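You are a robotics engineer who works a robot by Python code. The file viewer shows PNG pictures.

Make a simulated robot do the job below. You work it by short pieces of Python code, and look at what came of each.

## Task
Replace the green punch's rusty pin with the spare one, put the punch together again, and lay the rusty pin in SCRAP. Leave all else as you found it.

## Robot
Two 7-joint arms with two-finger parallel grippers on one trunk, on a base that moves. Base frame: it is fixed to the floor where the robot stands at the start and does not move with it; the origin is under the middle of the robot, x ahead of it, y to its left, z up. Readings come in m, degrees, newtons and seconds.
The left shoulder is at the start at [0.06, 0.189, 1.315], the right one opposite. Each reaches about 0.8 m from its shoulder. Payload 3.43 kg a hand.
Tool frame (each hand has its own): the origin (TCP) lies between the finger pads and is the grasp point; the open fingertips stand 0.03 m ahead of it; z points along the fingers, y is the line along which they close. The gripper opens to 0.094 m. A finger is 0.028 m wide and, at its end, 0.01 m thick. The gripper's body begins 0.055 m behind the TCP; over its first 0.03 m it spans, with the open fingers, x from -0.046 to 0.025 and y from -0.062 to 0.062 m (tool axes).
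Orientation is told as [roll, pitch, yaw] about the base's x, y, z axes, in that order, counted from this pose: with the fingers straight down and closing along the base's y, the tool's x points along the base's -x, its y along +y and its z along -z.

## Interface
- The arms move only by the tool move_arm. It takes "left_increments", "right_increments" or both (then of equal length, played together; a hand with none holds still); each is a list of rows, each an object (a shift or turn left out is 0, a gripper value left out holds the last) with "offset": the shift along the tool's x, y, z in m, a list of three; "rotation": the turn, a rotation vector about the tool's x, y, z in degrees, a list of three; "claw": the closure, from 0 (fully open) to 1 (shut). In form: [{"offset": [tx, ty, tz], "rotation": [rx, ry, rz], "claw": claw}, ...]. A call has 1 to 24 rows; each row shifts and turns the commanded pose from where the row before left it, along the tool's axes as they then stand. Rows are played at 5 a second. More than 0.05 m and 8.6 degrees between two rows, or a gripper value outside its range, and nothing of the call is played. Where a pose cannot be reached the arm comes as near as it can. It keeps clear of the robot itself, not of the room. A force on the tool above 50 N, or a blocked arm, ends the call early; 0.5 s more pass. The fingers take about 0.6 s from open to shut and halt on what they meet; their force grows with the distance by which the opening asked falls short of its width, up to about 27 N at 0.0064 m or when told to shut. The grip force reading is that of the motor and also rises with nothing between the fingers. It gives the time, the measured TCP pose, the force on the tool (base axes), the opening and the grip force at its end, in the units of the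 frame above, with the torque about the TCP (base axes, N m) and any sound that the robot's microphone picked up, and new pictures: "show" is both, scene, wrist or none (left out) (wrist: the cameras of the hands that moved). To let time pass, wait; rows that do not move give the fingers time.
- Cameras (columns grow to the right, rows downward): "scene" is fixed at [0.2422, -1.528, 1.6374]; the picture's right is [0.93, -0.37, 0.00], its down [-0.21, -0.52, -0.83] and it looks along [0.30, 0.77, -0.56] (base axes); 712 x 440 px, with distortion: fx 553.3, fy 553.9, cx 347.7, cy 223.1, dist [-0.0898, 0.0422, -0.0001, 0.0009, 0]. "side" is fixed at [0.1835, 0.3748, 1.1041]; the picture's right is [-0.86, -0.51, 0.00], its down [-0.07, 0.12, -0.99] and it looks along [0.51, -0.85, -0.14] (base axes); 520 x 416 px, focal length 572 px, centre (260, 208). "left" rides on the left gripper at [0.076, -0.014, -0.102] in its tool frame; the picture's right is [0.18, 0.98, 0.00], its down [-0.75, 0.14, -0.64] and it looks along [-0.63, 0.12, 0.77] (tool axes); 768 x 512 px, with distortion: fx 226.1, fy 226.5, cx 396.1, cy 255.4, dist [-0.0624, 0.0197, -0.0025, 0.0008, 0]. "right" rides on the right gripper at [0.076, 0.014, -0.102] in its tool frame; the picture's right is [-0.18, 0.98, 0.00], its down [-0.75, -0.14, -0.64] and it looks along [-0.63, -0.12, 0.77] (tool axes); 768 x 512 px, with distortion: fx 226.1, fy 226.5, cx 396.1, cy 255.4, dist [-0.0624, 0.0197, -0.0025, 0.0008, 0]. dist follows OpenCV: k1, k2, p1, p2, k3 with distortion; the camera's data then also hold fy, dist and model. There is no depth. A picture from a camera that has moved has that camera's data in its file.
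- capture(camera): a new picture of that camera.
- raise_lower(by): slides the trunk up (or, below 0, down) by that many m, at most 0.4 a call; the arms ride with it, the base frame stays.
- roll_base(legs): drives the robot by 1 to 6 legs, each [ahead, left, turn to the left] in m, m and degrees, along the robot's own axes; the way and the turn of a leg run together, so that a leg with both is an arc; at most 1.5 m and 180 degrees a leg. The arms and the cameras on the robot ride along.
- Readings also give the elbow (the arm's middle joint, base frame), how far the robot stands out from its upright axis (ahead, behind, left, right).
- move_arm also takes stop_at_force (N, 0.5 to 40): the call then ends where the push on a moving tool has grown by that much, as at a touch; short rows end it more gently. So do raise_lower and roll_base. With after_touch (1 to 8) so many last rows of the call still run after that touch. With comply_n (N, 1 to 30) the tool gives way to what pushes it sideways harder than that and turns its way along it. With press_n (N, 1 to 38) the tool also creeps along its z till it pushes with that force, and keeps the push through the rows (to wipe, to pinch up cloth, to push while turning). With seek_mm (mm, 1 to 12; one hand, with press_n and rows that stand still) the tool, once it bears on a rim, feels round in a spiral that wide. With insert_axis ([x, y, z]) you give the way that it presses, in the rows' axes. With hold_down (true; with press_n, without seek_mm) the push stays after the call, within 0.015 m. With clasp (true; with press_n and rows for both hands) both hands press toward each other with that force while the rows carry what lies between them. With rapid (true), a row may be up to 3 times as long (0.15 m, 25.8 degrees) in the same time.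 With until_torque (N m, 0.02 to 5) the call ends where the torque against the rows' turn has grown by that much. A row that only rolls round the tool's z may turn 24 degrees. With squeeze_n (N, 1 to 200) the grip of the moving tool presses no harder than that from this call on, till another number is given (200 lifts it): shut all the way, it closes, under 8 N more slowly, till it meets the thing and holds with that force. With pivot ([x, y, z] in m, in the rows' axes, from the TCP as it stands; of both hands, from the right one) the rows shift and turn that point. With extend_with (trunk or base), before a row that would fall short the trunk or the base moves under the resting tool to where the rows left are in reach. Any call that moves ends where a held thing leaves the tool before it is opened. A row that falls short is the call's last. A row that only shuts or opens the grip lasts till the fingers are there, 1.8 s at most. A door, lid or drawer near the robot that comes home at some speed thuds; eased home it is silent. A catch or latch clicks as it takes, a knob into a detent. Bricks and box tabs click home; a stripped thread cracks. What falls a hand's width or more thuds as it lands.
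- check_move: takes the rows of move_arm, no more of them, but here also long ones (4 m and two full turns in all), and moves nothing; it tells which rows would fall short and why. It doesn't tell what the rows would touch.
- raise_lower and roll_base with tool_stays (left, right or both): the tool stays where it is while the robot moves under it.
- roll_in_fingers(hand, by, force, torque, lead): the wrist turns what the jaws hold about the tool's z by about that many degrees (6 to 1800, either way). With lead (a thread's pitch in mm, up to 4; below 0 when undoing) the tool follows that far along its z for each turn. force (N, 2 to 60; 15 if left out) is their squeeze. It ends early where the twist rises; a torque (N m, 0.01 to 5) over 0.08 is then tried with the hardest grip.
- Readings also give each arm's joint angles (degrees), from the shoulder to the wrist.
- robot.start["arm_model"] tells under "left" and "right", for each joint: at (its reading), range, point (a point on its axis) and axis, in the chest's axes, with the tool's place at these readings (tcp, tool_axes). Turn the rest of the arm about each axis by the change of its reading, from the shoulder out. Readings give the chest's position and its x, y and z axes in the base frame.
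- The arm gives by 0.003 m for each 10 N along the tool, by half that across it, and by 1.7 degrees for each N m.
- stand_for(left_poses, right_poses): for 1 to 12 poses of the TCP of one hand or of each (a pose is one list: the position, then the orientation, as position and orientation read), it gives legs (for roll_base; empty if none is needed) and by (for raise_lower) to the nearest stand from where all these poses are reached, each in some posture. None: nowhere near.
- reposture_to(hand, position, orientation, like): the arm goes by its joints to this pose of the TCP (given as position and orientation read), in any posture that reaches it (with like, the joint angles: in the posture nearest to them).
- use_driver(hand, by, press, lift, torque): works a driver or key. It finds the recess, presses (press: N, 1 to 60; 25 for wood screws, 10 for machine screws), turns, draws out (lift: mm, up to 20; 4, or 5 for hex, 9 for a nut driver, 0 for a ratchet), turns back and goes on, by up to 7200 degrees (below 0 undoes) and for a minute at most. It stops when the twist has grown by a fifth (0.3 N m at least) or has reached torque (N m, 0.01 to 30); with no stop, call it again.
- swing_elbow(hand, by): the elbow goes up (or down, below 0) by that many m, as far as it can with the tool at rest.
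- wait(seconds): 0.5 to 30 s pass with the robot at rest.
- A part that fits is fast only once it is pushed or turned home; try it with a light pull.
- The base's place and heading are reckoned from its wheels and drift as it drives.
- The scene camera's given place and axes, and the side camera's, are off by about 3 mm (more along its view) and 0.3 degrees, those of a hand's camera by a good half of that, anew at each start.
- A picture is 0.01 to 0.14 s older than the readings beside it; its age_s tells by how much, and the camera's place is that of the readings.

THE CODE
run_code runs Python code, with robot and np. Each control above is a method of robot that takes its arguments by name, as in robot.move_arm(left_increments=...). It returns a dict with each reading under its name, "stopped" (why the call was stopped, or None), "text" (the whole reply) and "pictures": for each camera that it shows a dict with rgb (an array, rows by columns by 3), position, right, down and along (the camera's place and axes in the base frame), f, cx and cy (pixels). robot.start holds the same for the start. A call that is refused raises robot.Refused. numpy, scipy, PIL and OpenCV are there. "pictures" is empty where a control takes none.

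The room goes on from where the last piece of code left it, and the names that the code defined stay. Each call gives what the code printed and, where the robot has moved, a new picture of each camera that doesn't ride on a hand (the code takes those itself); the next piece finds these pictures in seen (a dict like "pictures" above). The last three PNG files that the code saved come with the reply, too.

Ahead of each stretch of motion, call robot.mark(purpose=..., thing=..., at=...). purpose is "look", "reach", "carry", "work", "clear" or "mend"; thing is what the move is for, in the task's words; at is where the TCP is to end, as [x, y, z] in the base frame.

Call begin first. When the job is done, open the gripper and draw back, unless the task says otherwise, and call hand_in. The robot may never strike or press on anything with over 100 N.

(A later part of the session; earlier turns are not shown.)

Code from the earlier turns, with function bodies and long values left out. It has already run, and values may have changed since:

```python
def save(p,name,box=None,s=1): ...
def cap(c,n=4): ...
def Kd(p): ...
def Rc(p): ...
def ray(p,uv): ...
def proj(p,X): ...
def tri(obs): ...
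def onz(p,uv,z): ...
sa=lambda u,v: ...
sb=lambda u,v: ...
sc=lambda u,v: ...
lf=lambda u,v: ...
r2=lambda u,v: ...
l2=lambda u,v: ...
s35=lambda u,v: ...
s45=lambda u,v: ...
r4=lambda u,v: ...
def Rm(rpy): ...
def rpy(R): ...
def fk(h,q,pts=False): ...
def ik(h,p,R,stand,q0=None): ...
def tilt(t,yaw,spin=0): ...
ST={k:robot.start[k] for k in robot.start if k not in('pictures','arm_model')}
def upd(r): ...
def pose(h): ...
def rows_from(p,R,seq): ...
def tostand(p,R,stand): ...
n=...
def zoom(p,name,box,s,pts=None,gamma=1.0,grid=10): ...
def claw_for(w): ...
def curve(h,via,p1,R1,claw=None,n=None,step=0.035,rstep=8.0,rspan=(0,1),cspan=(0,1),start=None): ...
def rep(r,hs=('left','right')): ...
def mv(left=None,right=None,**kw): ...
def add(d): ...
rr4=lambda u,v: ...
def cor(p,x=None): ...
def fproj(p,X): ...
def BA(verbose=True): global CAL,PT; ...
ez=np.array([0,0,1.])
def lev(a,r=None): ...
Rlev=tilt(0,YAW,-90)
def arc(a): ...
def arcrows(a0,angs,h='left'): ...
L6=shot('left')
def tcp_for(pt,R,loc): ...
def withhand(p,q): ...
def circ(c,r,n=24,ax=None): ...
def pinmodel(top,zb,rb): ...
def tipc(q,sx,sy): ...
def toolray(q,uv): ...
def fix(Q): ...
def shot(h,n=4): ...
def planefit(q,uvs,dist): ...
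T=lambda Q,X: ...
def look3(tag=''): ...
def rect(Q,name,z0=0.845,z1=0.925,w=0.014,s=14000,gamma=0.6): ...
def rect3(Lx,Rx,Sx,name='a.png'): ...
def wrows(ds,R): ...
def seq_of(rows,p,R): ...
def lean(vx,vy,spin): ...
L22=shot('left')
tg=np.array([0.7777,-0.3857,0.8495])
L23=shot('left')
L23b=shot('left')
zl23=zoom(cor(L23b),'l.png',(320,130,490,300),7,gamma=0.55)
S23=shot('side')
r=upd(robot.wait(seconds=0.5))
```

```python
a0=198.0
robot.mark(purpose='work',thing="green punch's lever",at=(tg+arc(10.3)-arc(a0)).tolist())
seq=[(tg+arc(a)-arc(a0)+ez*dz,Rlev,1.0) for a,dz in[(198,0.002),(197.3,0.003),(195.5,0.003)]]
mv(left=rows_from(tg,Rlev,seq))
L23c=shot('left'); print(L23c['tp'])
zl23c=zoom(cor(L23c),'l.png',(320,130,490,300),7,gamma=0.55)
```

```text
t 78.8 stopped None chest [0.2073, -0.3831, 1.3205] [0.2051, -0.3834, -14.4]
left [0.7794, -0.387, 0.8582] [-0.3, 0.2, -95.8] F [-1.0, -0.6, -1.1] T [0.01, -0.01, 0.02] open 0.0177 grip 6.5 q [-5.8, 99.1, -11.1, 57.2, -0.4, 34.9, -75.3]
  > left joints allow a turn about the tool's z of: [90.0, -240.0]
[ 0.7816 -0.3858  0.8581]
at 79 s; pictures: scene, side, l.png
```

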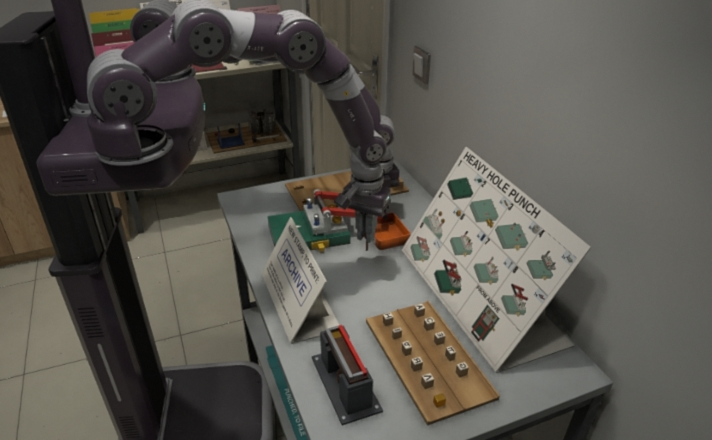

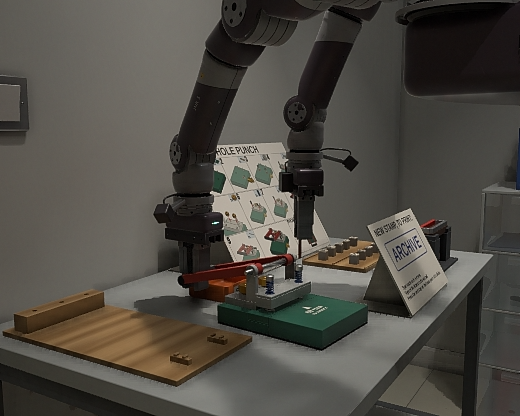

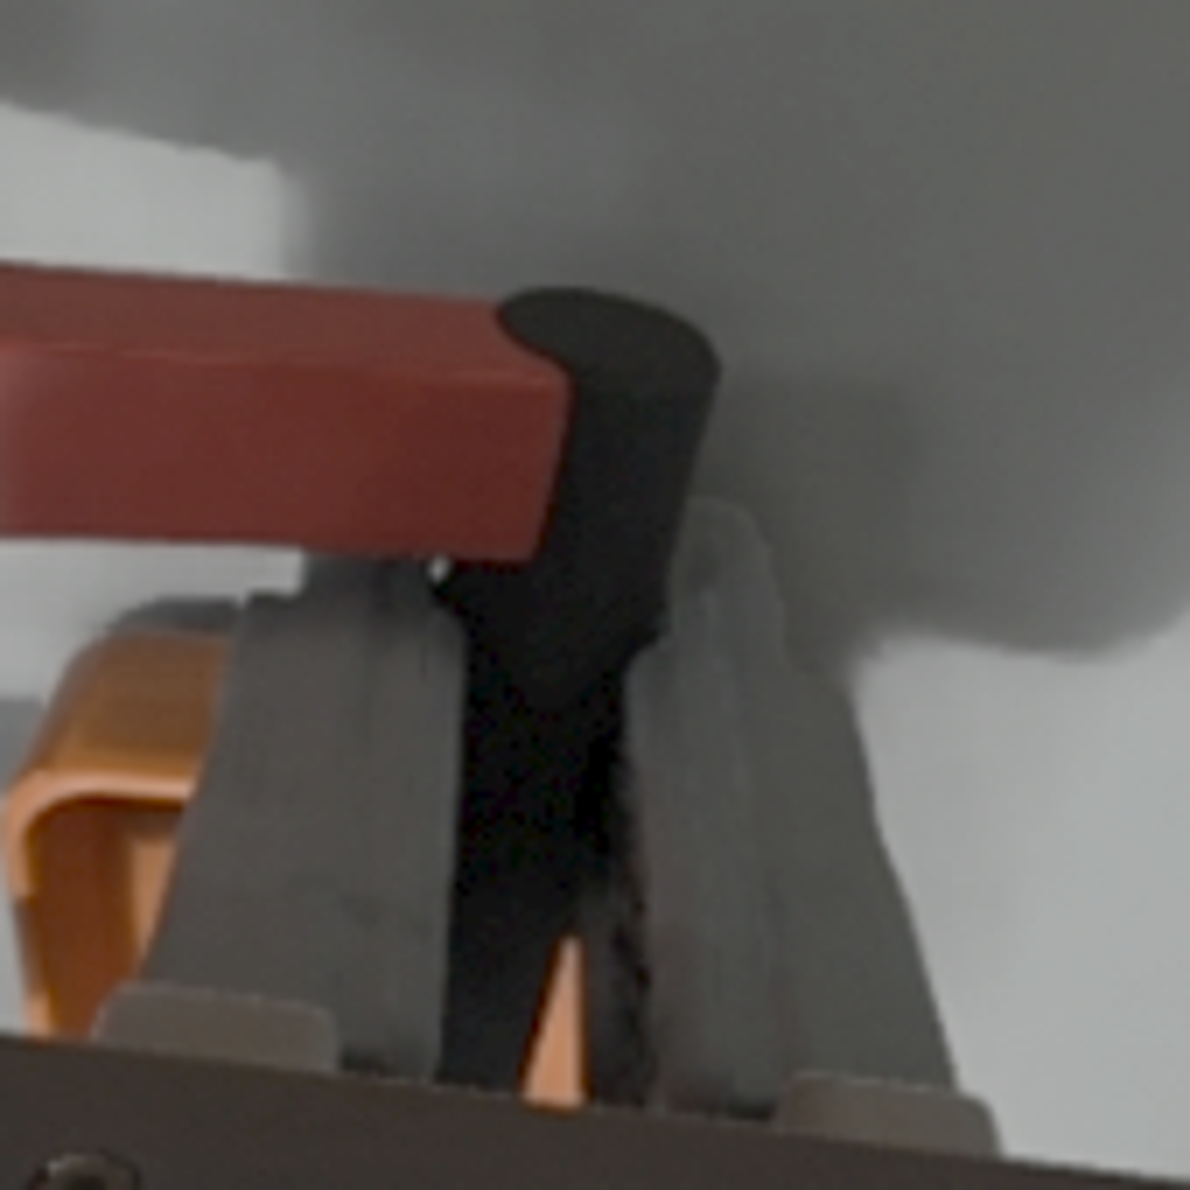

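```python
a0=194.8; n=24; p0=np.array([0.7805,-0.3864,0.8581])
w=np.minimum(1,np.minimum(np.arange(1,n+1),np.arange(n,0,-1))/3.); u=np.cumsum(w)/w.sum()
RL=0.1601
rows=rows_from(p0,Rlev,[(p0+arc(a)-arc(a0),Rlev) for a in a0+(19-a0)*u])
print(robot.check_move(left_increments=rows)['text'])
mv(left=rows)
L24=shot('left'); print(L24['tp'],p0+arc(19)-arc(a0)); zl24=zoom(cor(L24),'l.png',(250,0,768,320),3,gamma=0.7)
S24=shot('side'); zs24=zoom(S24,'c.png',(200,170,420,360),7,gamma=0.7)
```

```text
every row is in reach
t 84.1 stopped None chest [0.2066, -0.3841, 1.3131] [0.2051, -0.3834, -14.4]
left [0.4756, -0.3553, 0.953] [-0.2, 0.2, -95.8] F [0.7, 0.8, 0.7] T [0.04, -0.03, 0.0] open 0.0177 grip 6.2 q [-26.1, 53.4, 20.0, 129.5, 0.5, -22.8, -55.8]
  > left joints allow a turn about the tool's z of: [110.0, -220.0]
[ 0.477  -0.355   0.9526] [ 0.4758 -0.3565  0.9511]
at 84 s; pictures: scene, side, l.png, c.png
```

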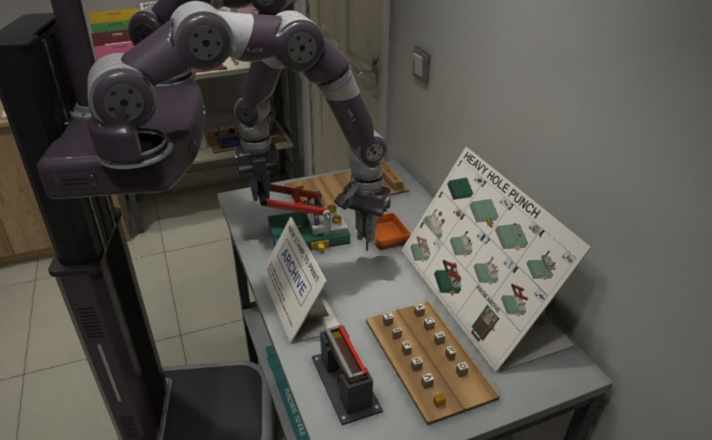

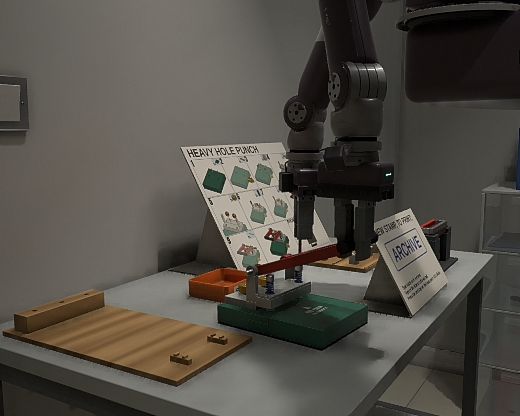

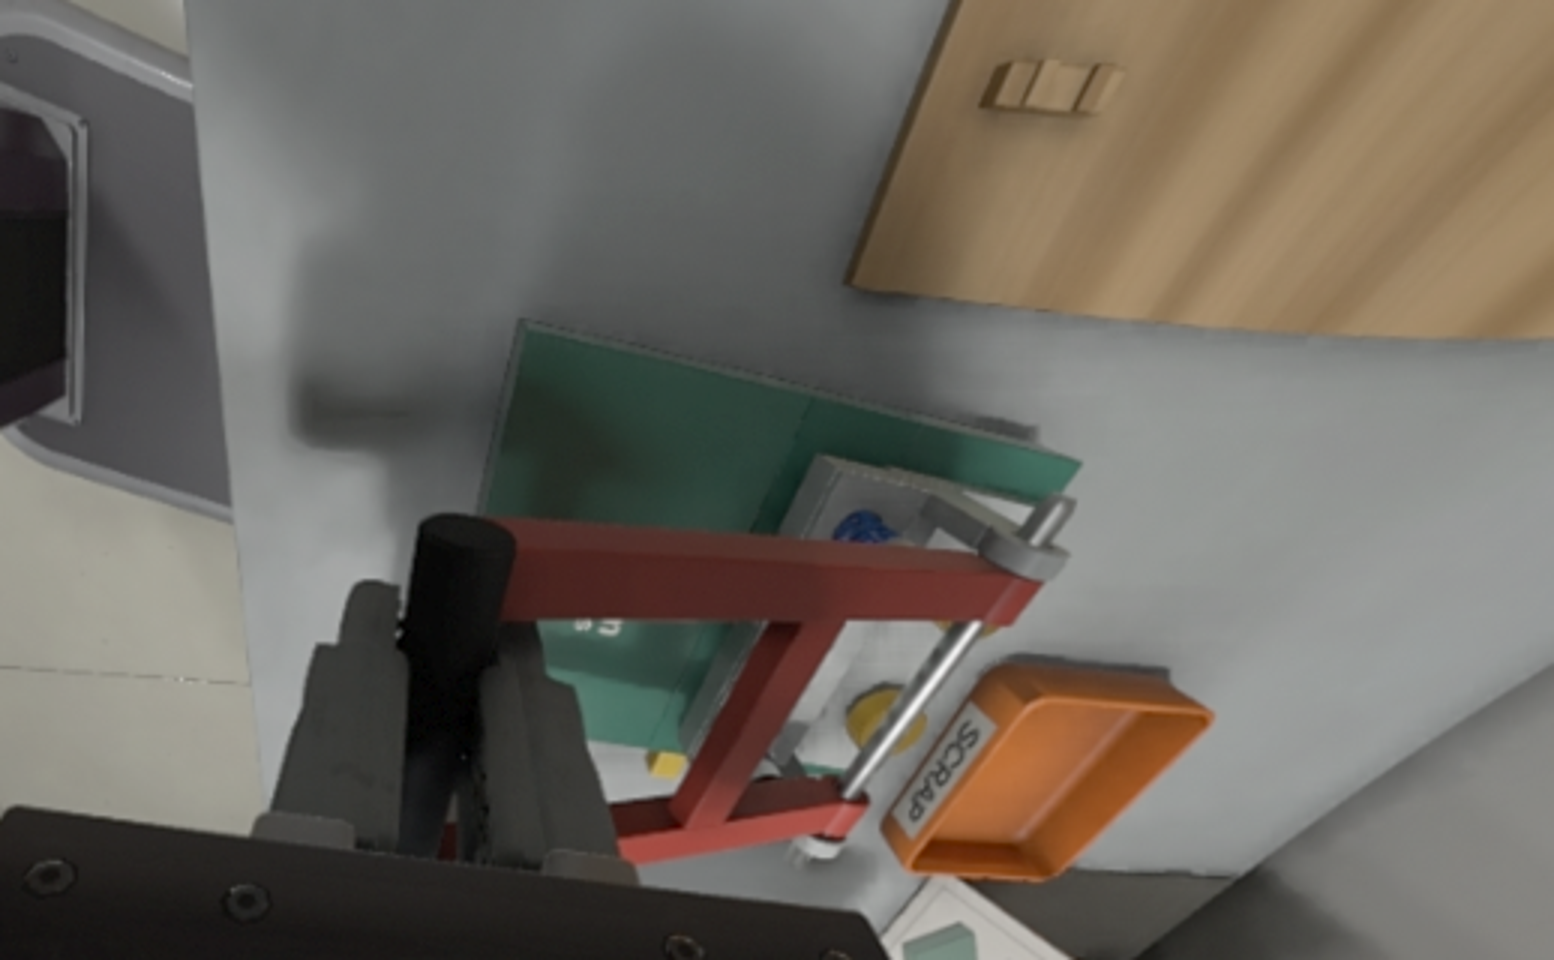

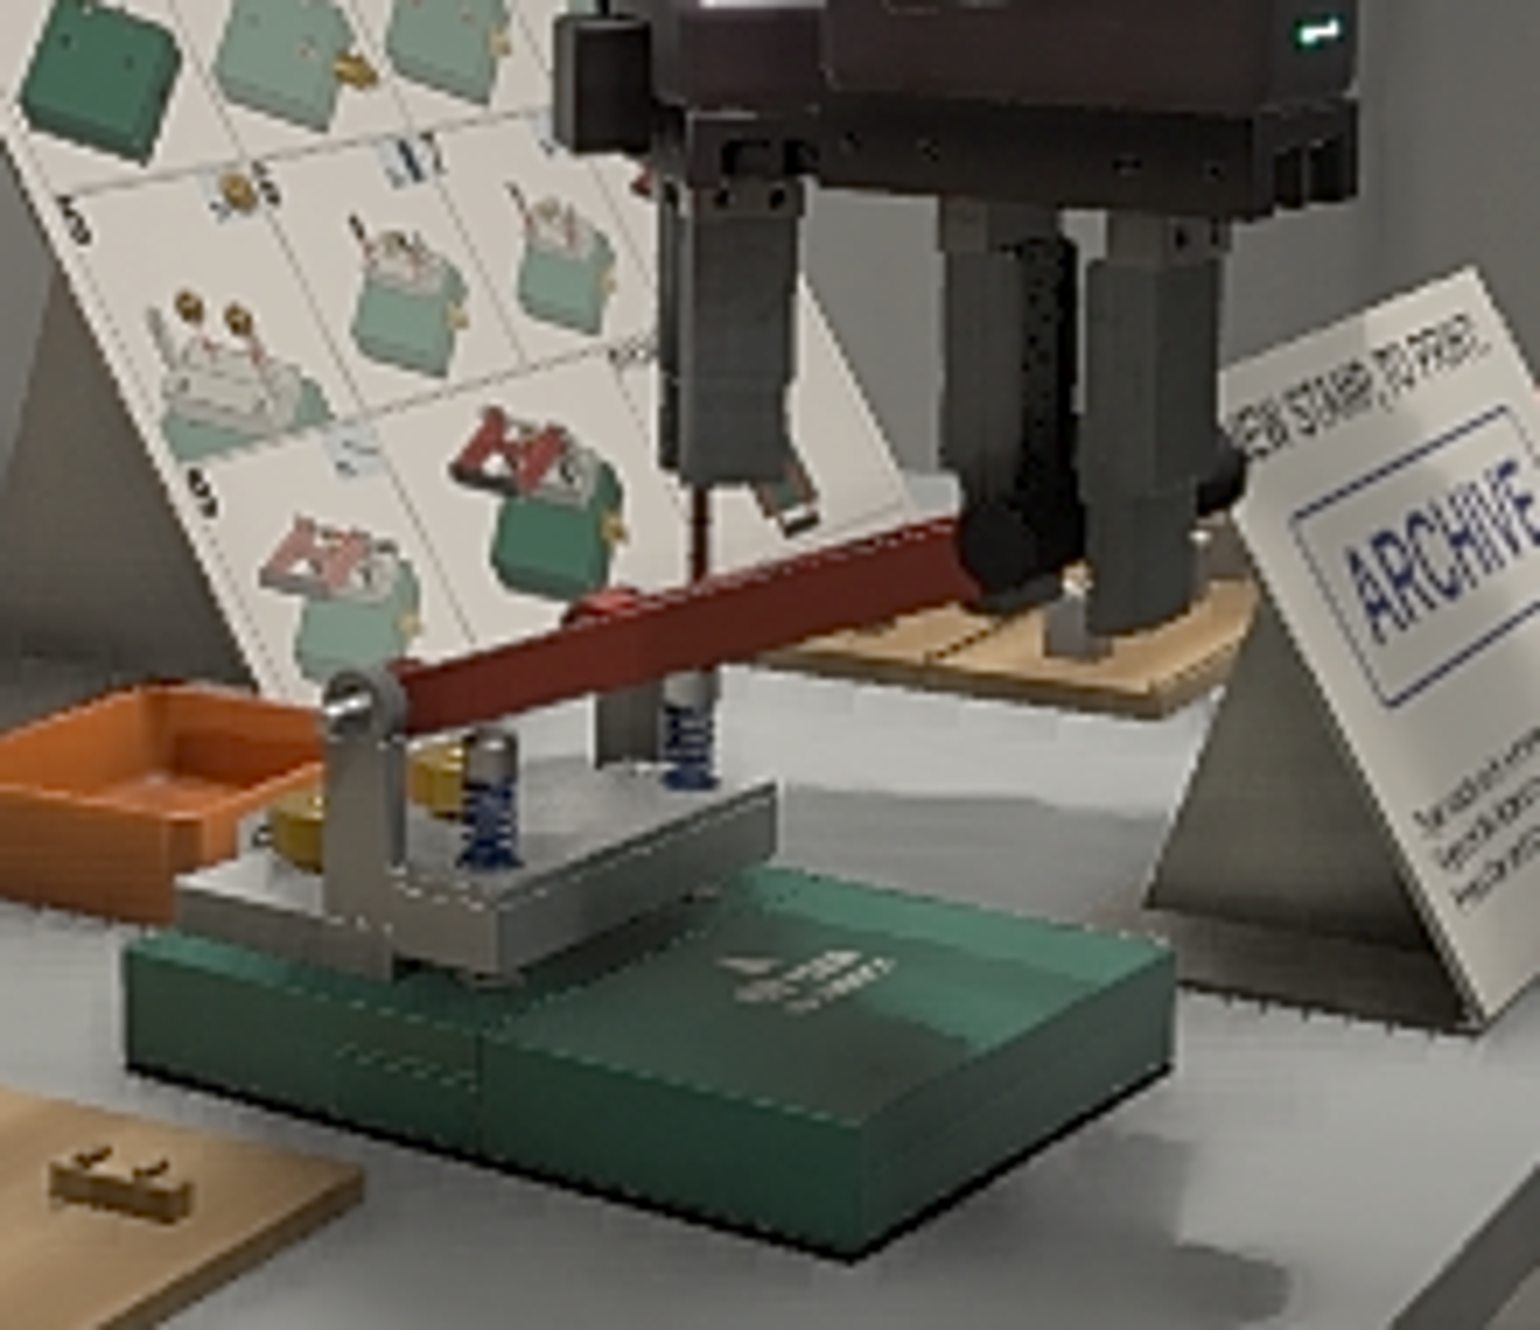

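```python
p0=np.array([0.4762,-0.3555,0.9526]); a0=19.5
mv(left=rows_from(p0,Rlev,[(p0+arc(a)-arc(a0),Rlev) for a in (17.5,15,13,11.5,10.6,10.2)]))
p1=p0+arc(10.2)-arc(a0); out=np.array([0.54,-0.25,1.06])
robot.mark(purpose='clear',thing="green punch's lever",at=out.tolist())
rows=[{'claw':claw_for(0.04)}]+curve('left',[p1+[0,0,0.11]],out,Rlev,start=(p1,Rlev),step=0.03)
print(robot.check_move(left_increments=rows)['text'])
mv(left=rows)
S25=shot('side',6); save(S25,'c.png',(170,230,400,360),7)
R25=shot('right'); zr25=zoom(cor(R25),'r.png',(460,100,768,340),5,gamma=0.7)
L25=shot('left'); zl25=zoom(cor(L25),'l.png',(280,150,620,330),4.5,gamma=0.7)
```

```text
t 85.5 stopped None chest [0.2062, -0.3842, 1.3131] [0.2051, -0.3834, -14.4]
left [0.4685, -0.355, 0.9277] [-0.2, 0.3, -95.8] F [-0.5, -0.8, 2.1] T [0.03, -0.04, -0.01] open 0.0176 grip 6.9 q [-27.0, 58.1, 21.8, 125.9, 0.4, -25.6, -54.8]
  > left joints allow a turn about the tool's z of: [110.0, -220.0]
every row is in reach
t 88.4 stopped None chest [0.207, -0.3839, 1.3145] [0.2051, -0.3834, -14.4]
left [0.5384, -0.2505, 1.0608] [-0.3, 0.2, -95.8] F [0.2, -0.7, 0.0] T [-0.01, -0.01, 0.0] open 0.0397 grip 0.1 q [5.5, 31.9, 12.1, 140.9, 2.7, -4.8, -89.6]
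  > left joints allow a turn about the tool's z of: [250.0, -360.0]
at 88 s; pictures: scene, side, c.png, r.png, l.png
```

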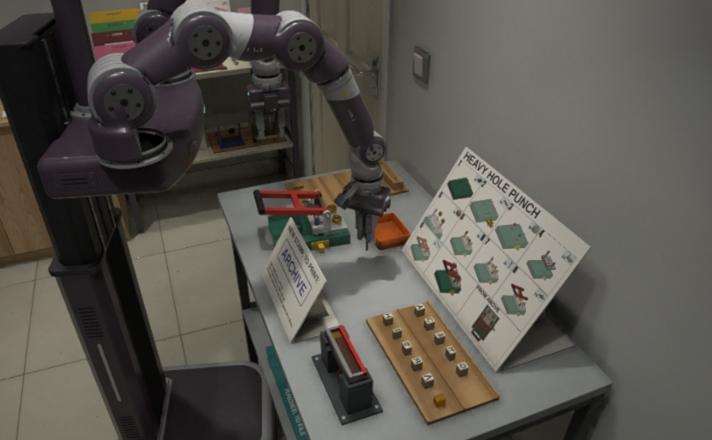

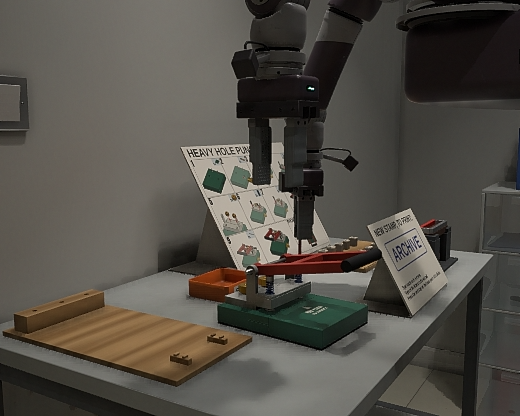

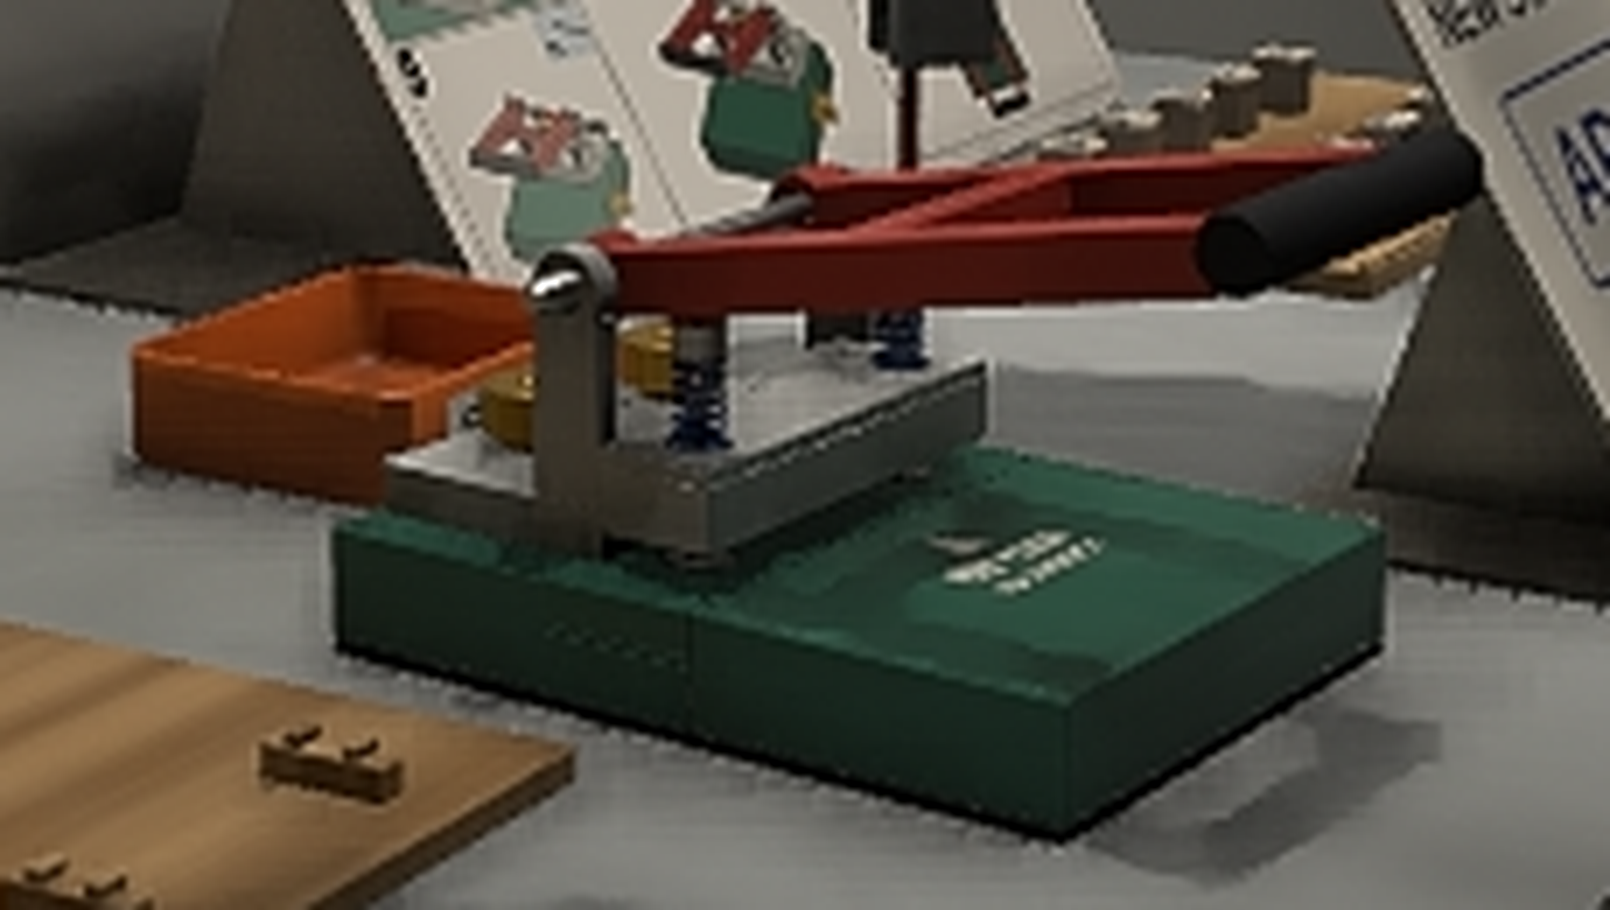

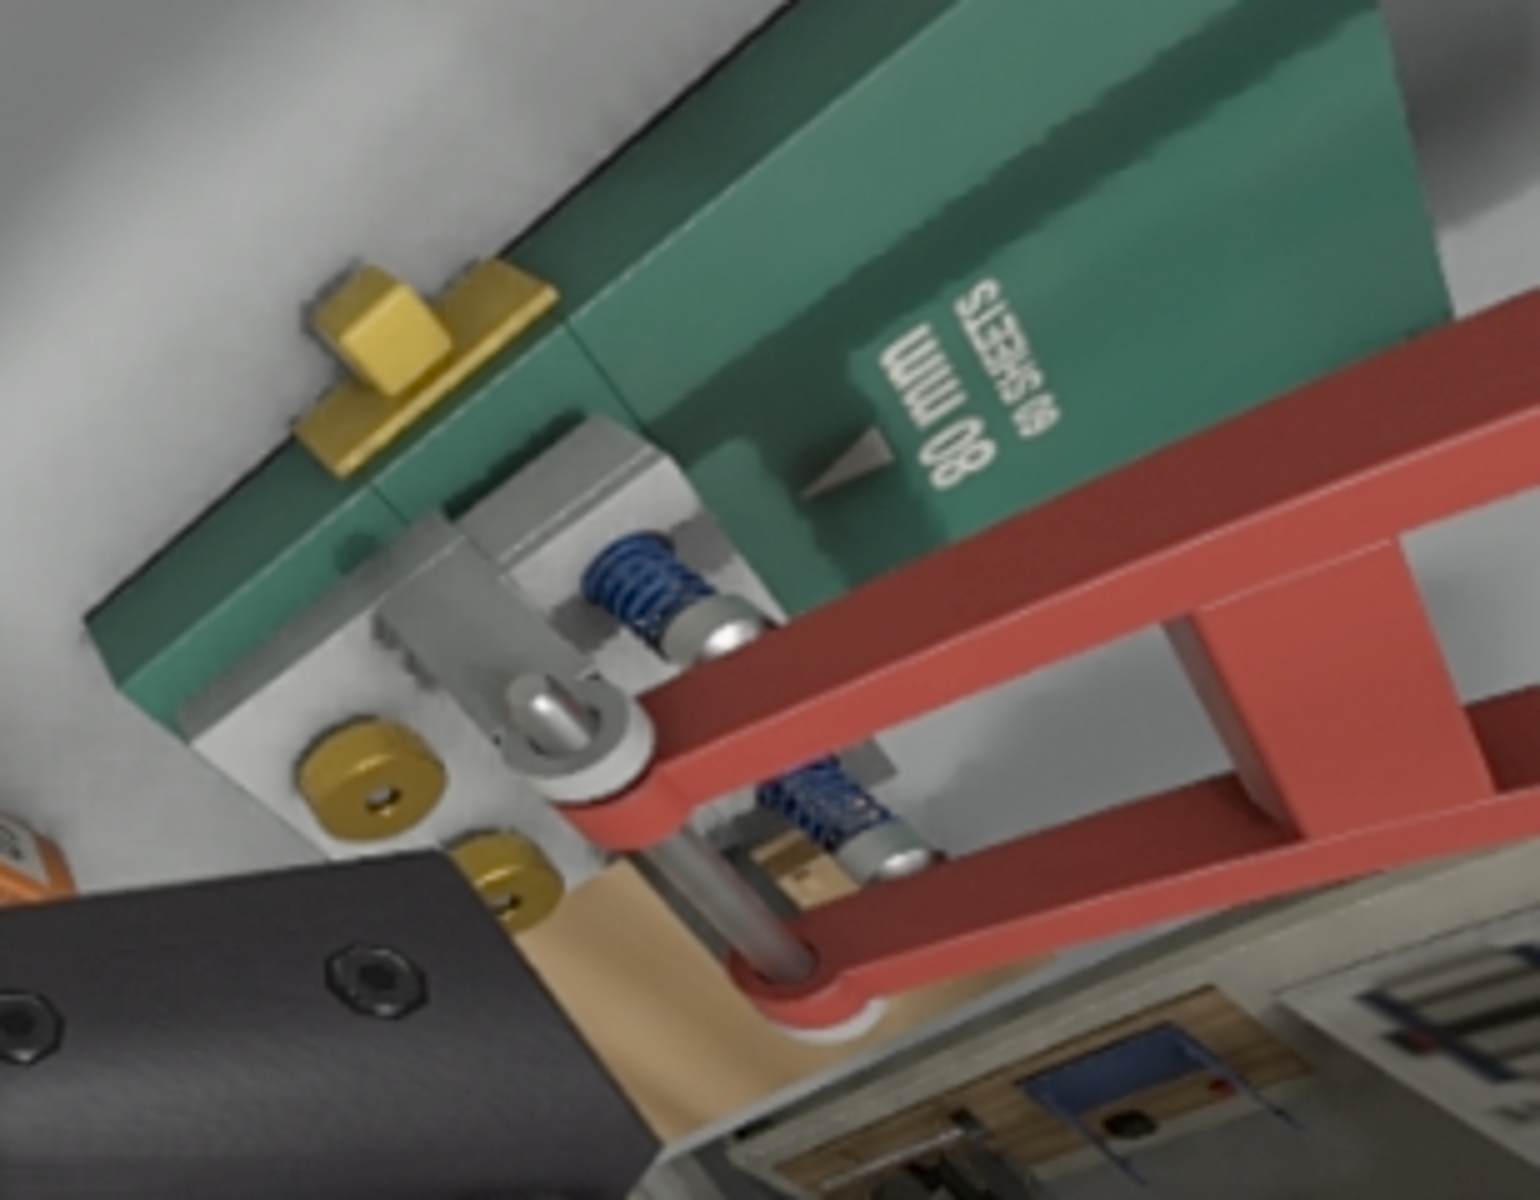

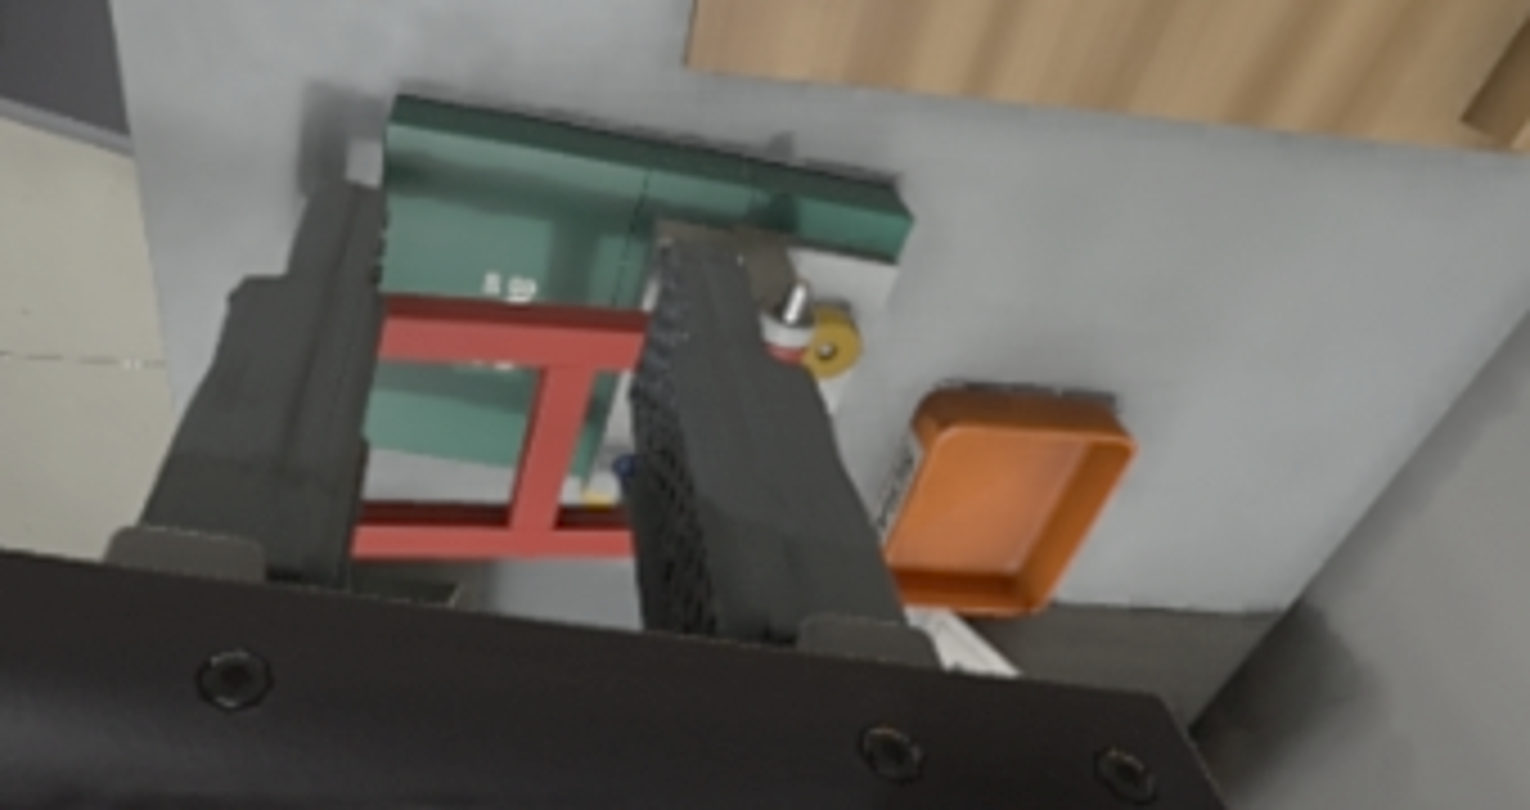

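```python
Rsc=tilt(45,55); TIP=[-0.0065,0,0.069]
pS=tcp_for([0.792,-0.441,0.815],Rsc,TIP)
rows=curve('right',[pS+[-0.01,-0.012,0.065]],pS,Rsc,rspan=(0,0.85),n=12)
sq=seq_of(rows,*pose('right'))
for p,R,c in sq: print(p+R@TIP,p+R@[0.016,0.02,0.03])
ck=robot.check_move(right_increments=rows)['text']; print(ck)
if ck=='every row is in reach':
    robot.mark(purpose='carry',thing="rusty pin",at=(pS-[0,0,0.009]).tolist())
    mv(right=rows)
    mv(right=wrows([[0,0,-0.003],[0,0,-0.003],[0,0,-0.002],[0,0,-0.001]],Rsc),stop_at_force=2.5)
    R26=shot('right'); zr26=zoom(cor(R26),'r.png',(260,100,540,300),5,gamma=0.7)
    L26=shot('left'); zl26=zoom(cor(L26),'l.png',(440,210,560,320),9,gamma=0.7)
```

```text
[ 0.6752 -0.5646  0.8565] [ 0.6441 -0.566   0.8947]
[ 0.6857 -0.5542  0.8568] [ 0.6532 -0.5579  0.8936]
[ 0.7013 -0.5387  0.857 ] [ 0.6668 -0.5456  0.8914]
[ 0.7166 -0.5232  0.857 ] [ 0.6803 -0.5333  0.8886]
[ 0.7315 -0.5079  0.8563] [ 0.6936 -0.5211  0.8849]
[ 0.7457 -0.4929  0.8548] [ 0.7066 -0.5089  0.8801]
[ 0.7591 -0.4784  0.852 ] [ 0.719  -0.4971  0.8736]
[ 0.7713 -0.465   0.8475] [ 0.7304 -0.486   0.8653]
[ 0.7815 -0.4529  0.8409] [ 0.7402 -0.4761  0.8547]
[ 0.7884 -0.4449  0.83  ] [ 0.7471 -0.4691  0.8416]
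[ 0.7911 -0.4421  0.8201] [ 0.7497 -0.4662  0.8318]
[ 0.792 -0.441  0.815] [ 0.7507 -0.4652  0.8267]
every row is in reach
t 91.2 stopped None chest [0.207, -0.3839, 1.3145] [0.2051, -0.3834, -14.4]
right [0.7622, -0.4843, 0.8584] [0.3, -44.7, 54.8] F [-0.6, 0.5, -0.2] T [-0.04, 0.02, 0.0] open 0.0121 grip 15.0 q [-11.7, 89.2, 35.8, 17.0, 76.6, 37.8, -121.5]
  > right joints allow a turn about the tool's z of: [310.0, -60.0]
t 92.2 stopped None chest [0.207, -0.3838, 1.3145] [0.2051, -0.3834, -14.4]
right [0.7623, -0.4844, 0.8506] [0.3, -44.8, 54.8] F [0.6, -0.1, 0.6] T [0.03, 0.02, -0.02] open 0.0121 grip 15.1 q [-11.7, 92.4, 33.2, 16.0, 76.1, 38.0, -121.0]
  > right joints allow a turn about the tool's z of: [310.0, -60.0]
at 92 s; pictures: scene, side, r.png, l.png
```

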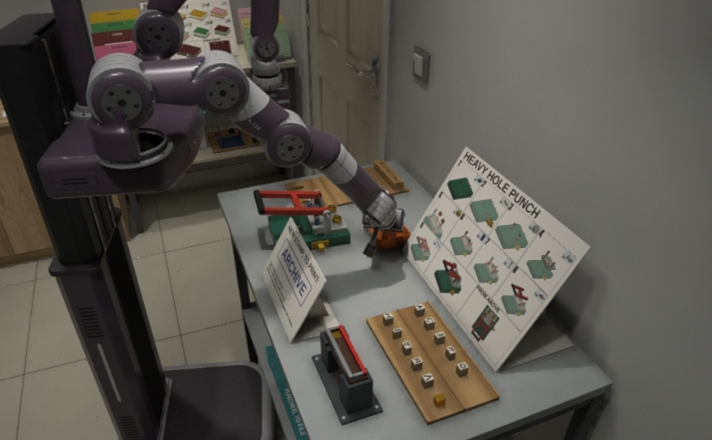

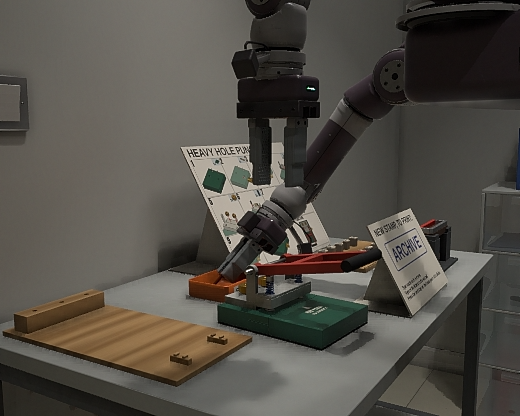

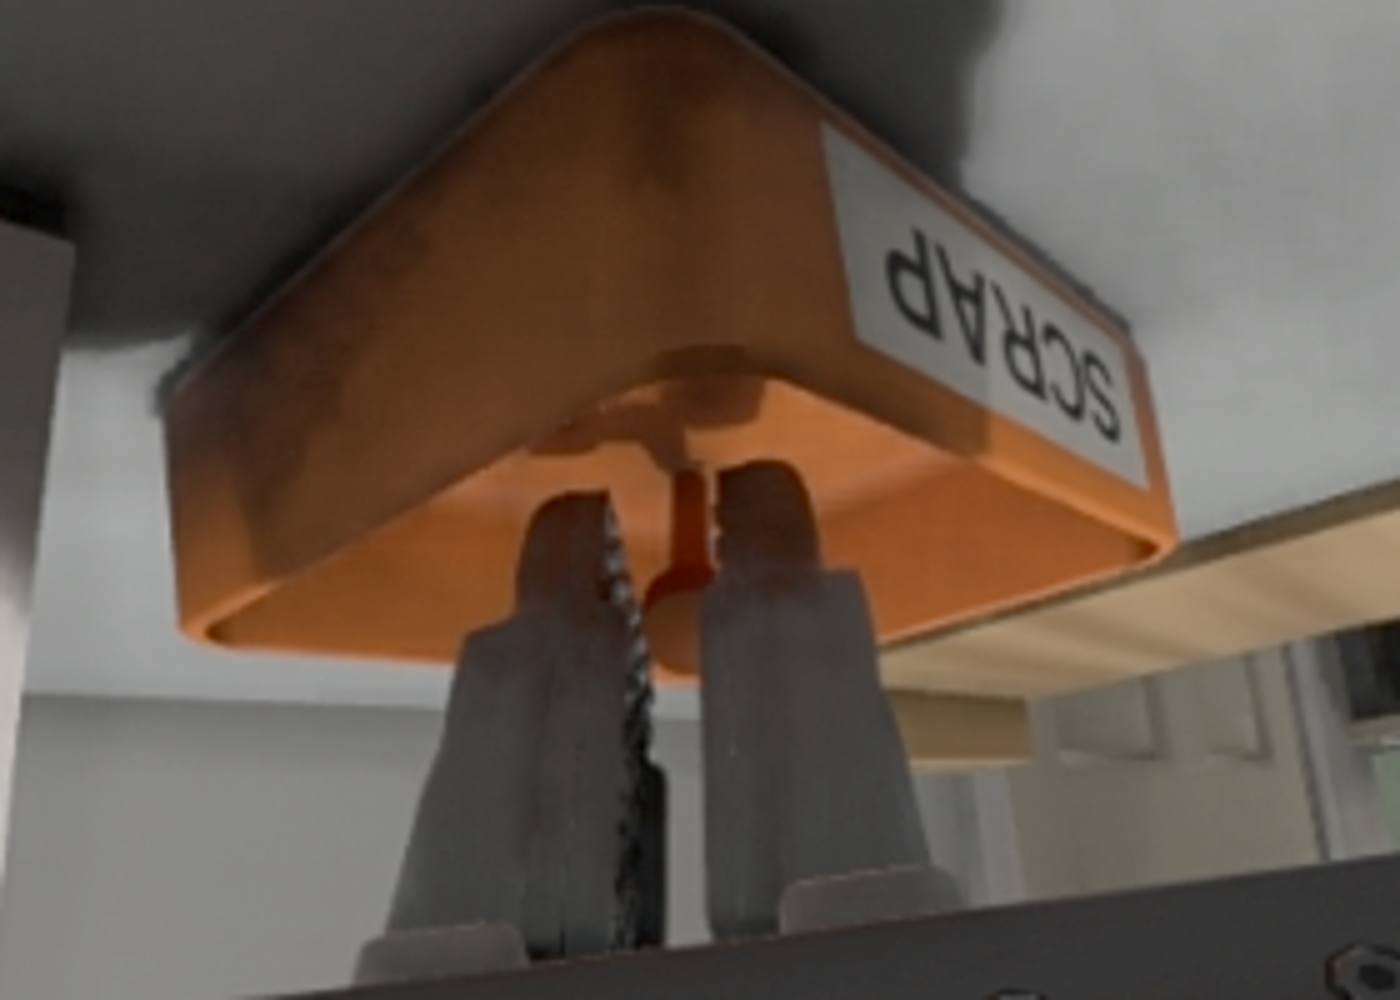

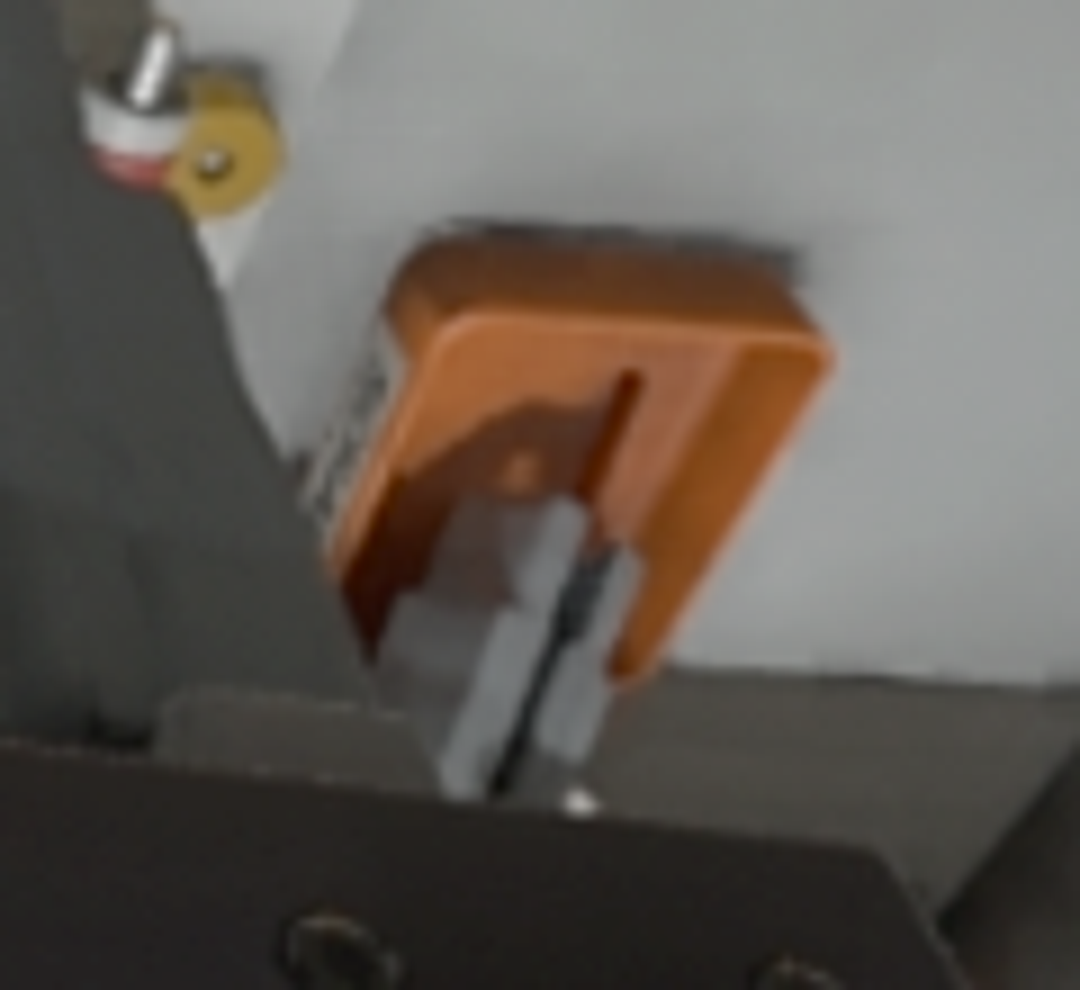

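```python
out=np.array([0.62,-0.60,1.04]); p0,Rs=pose('right')
rows=[{'claw':claw_for(0.022)},{}]+curve('right',[p0+[-0.01,-0.012,0.09]],out,tilt(15,40),claw=0.0,cspan=(0.3,1),rspan=(0.15,1),step=0.03)
ck=robot.check_move(right_increments=rows)['text']; print(ck)
if ck=='every row is in reach':
    robot.mark(purpose='clear',thing="rusty pin",at=out.tolist())
    mv(right=rows)
    R27=shot('right'); save(R27,'r.png',s=2)
    L27=shot('left'); zoom(cor(L27),'l.png',(440,210,560,320),9,gamma=0.7)
    C27=shot('scene',6); save(C27,'a.png',(245,150,425,270),9)
```

```text
every row is in reach
t 95.8 stopped None chest [0.2065, -0.3839, 1.3142] [0.2051, -0.3834, -14.4]
right [0.6185, -0.5967, 1.0389] [-0.1, -15.2, 40.1] F [0.1, 0.6, -0.3] T [0.0, 0.02, 0.0] open 0.094 grip 0.1 q [-6.4, 23.9, 49.0, 84.1, 42.3, 16.7, -88.1]
  > right joints allow a turn about the tool's z of: [290.0, -100.0]
at 96 s; pictures: scene, side, r.png, l.png, a.png
```

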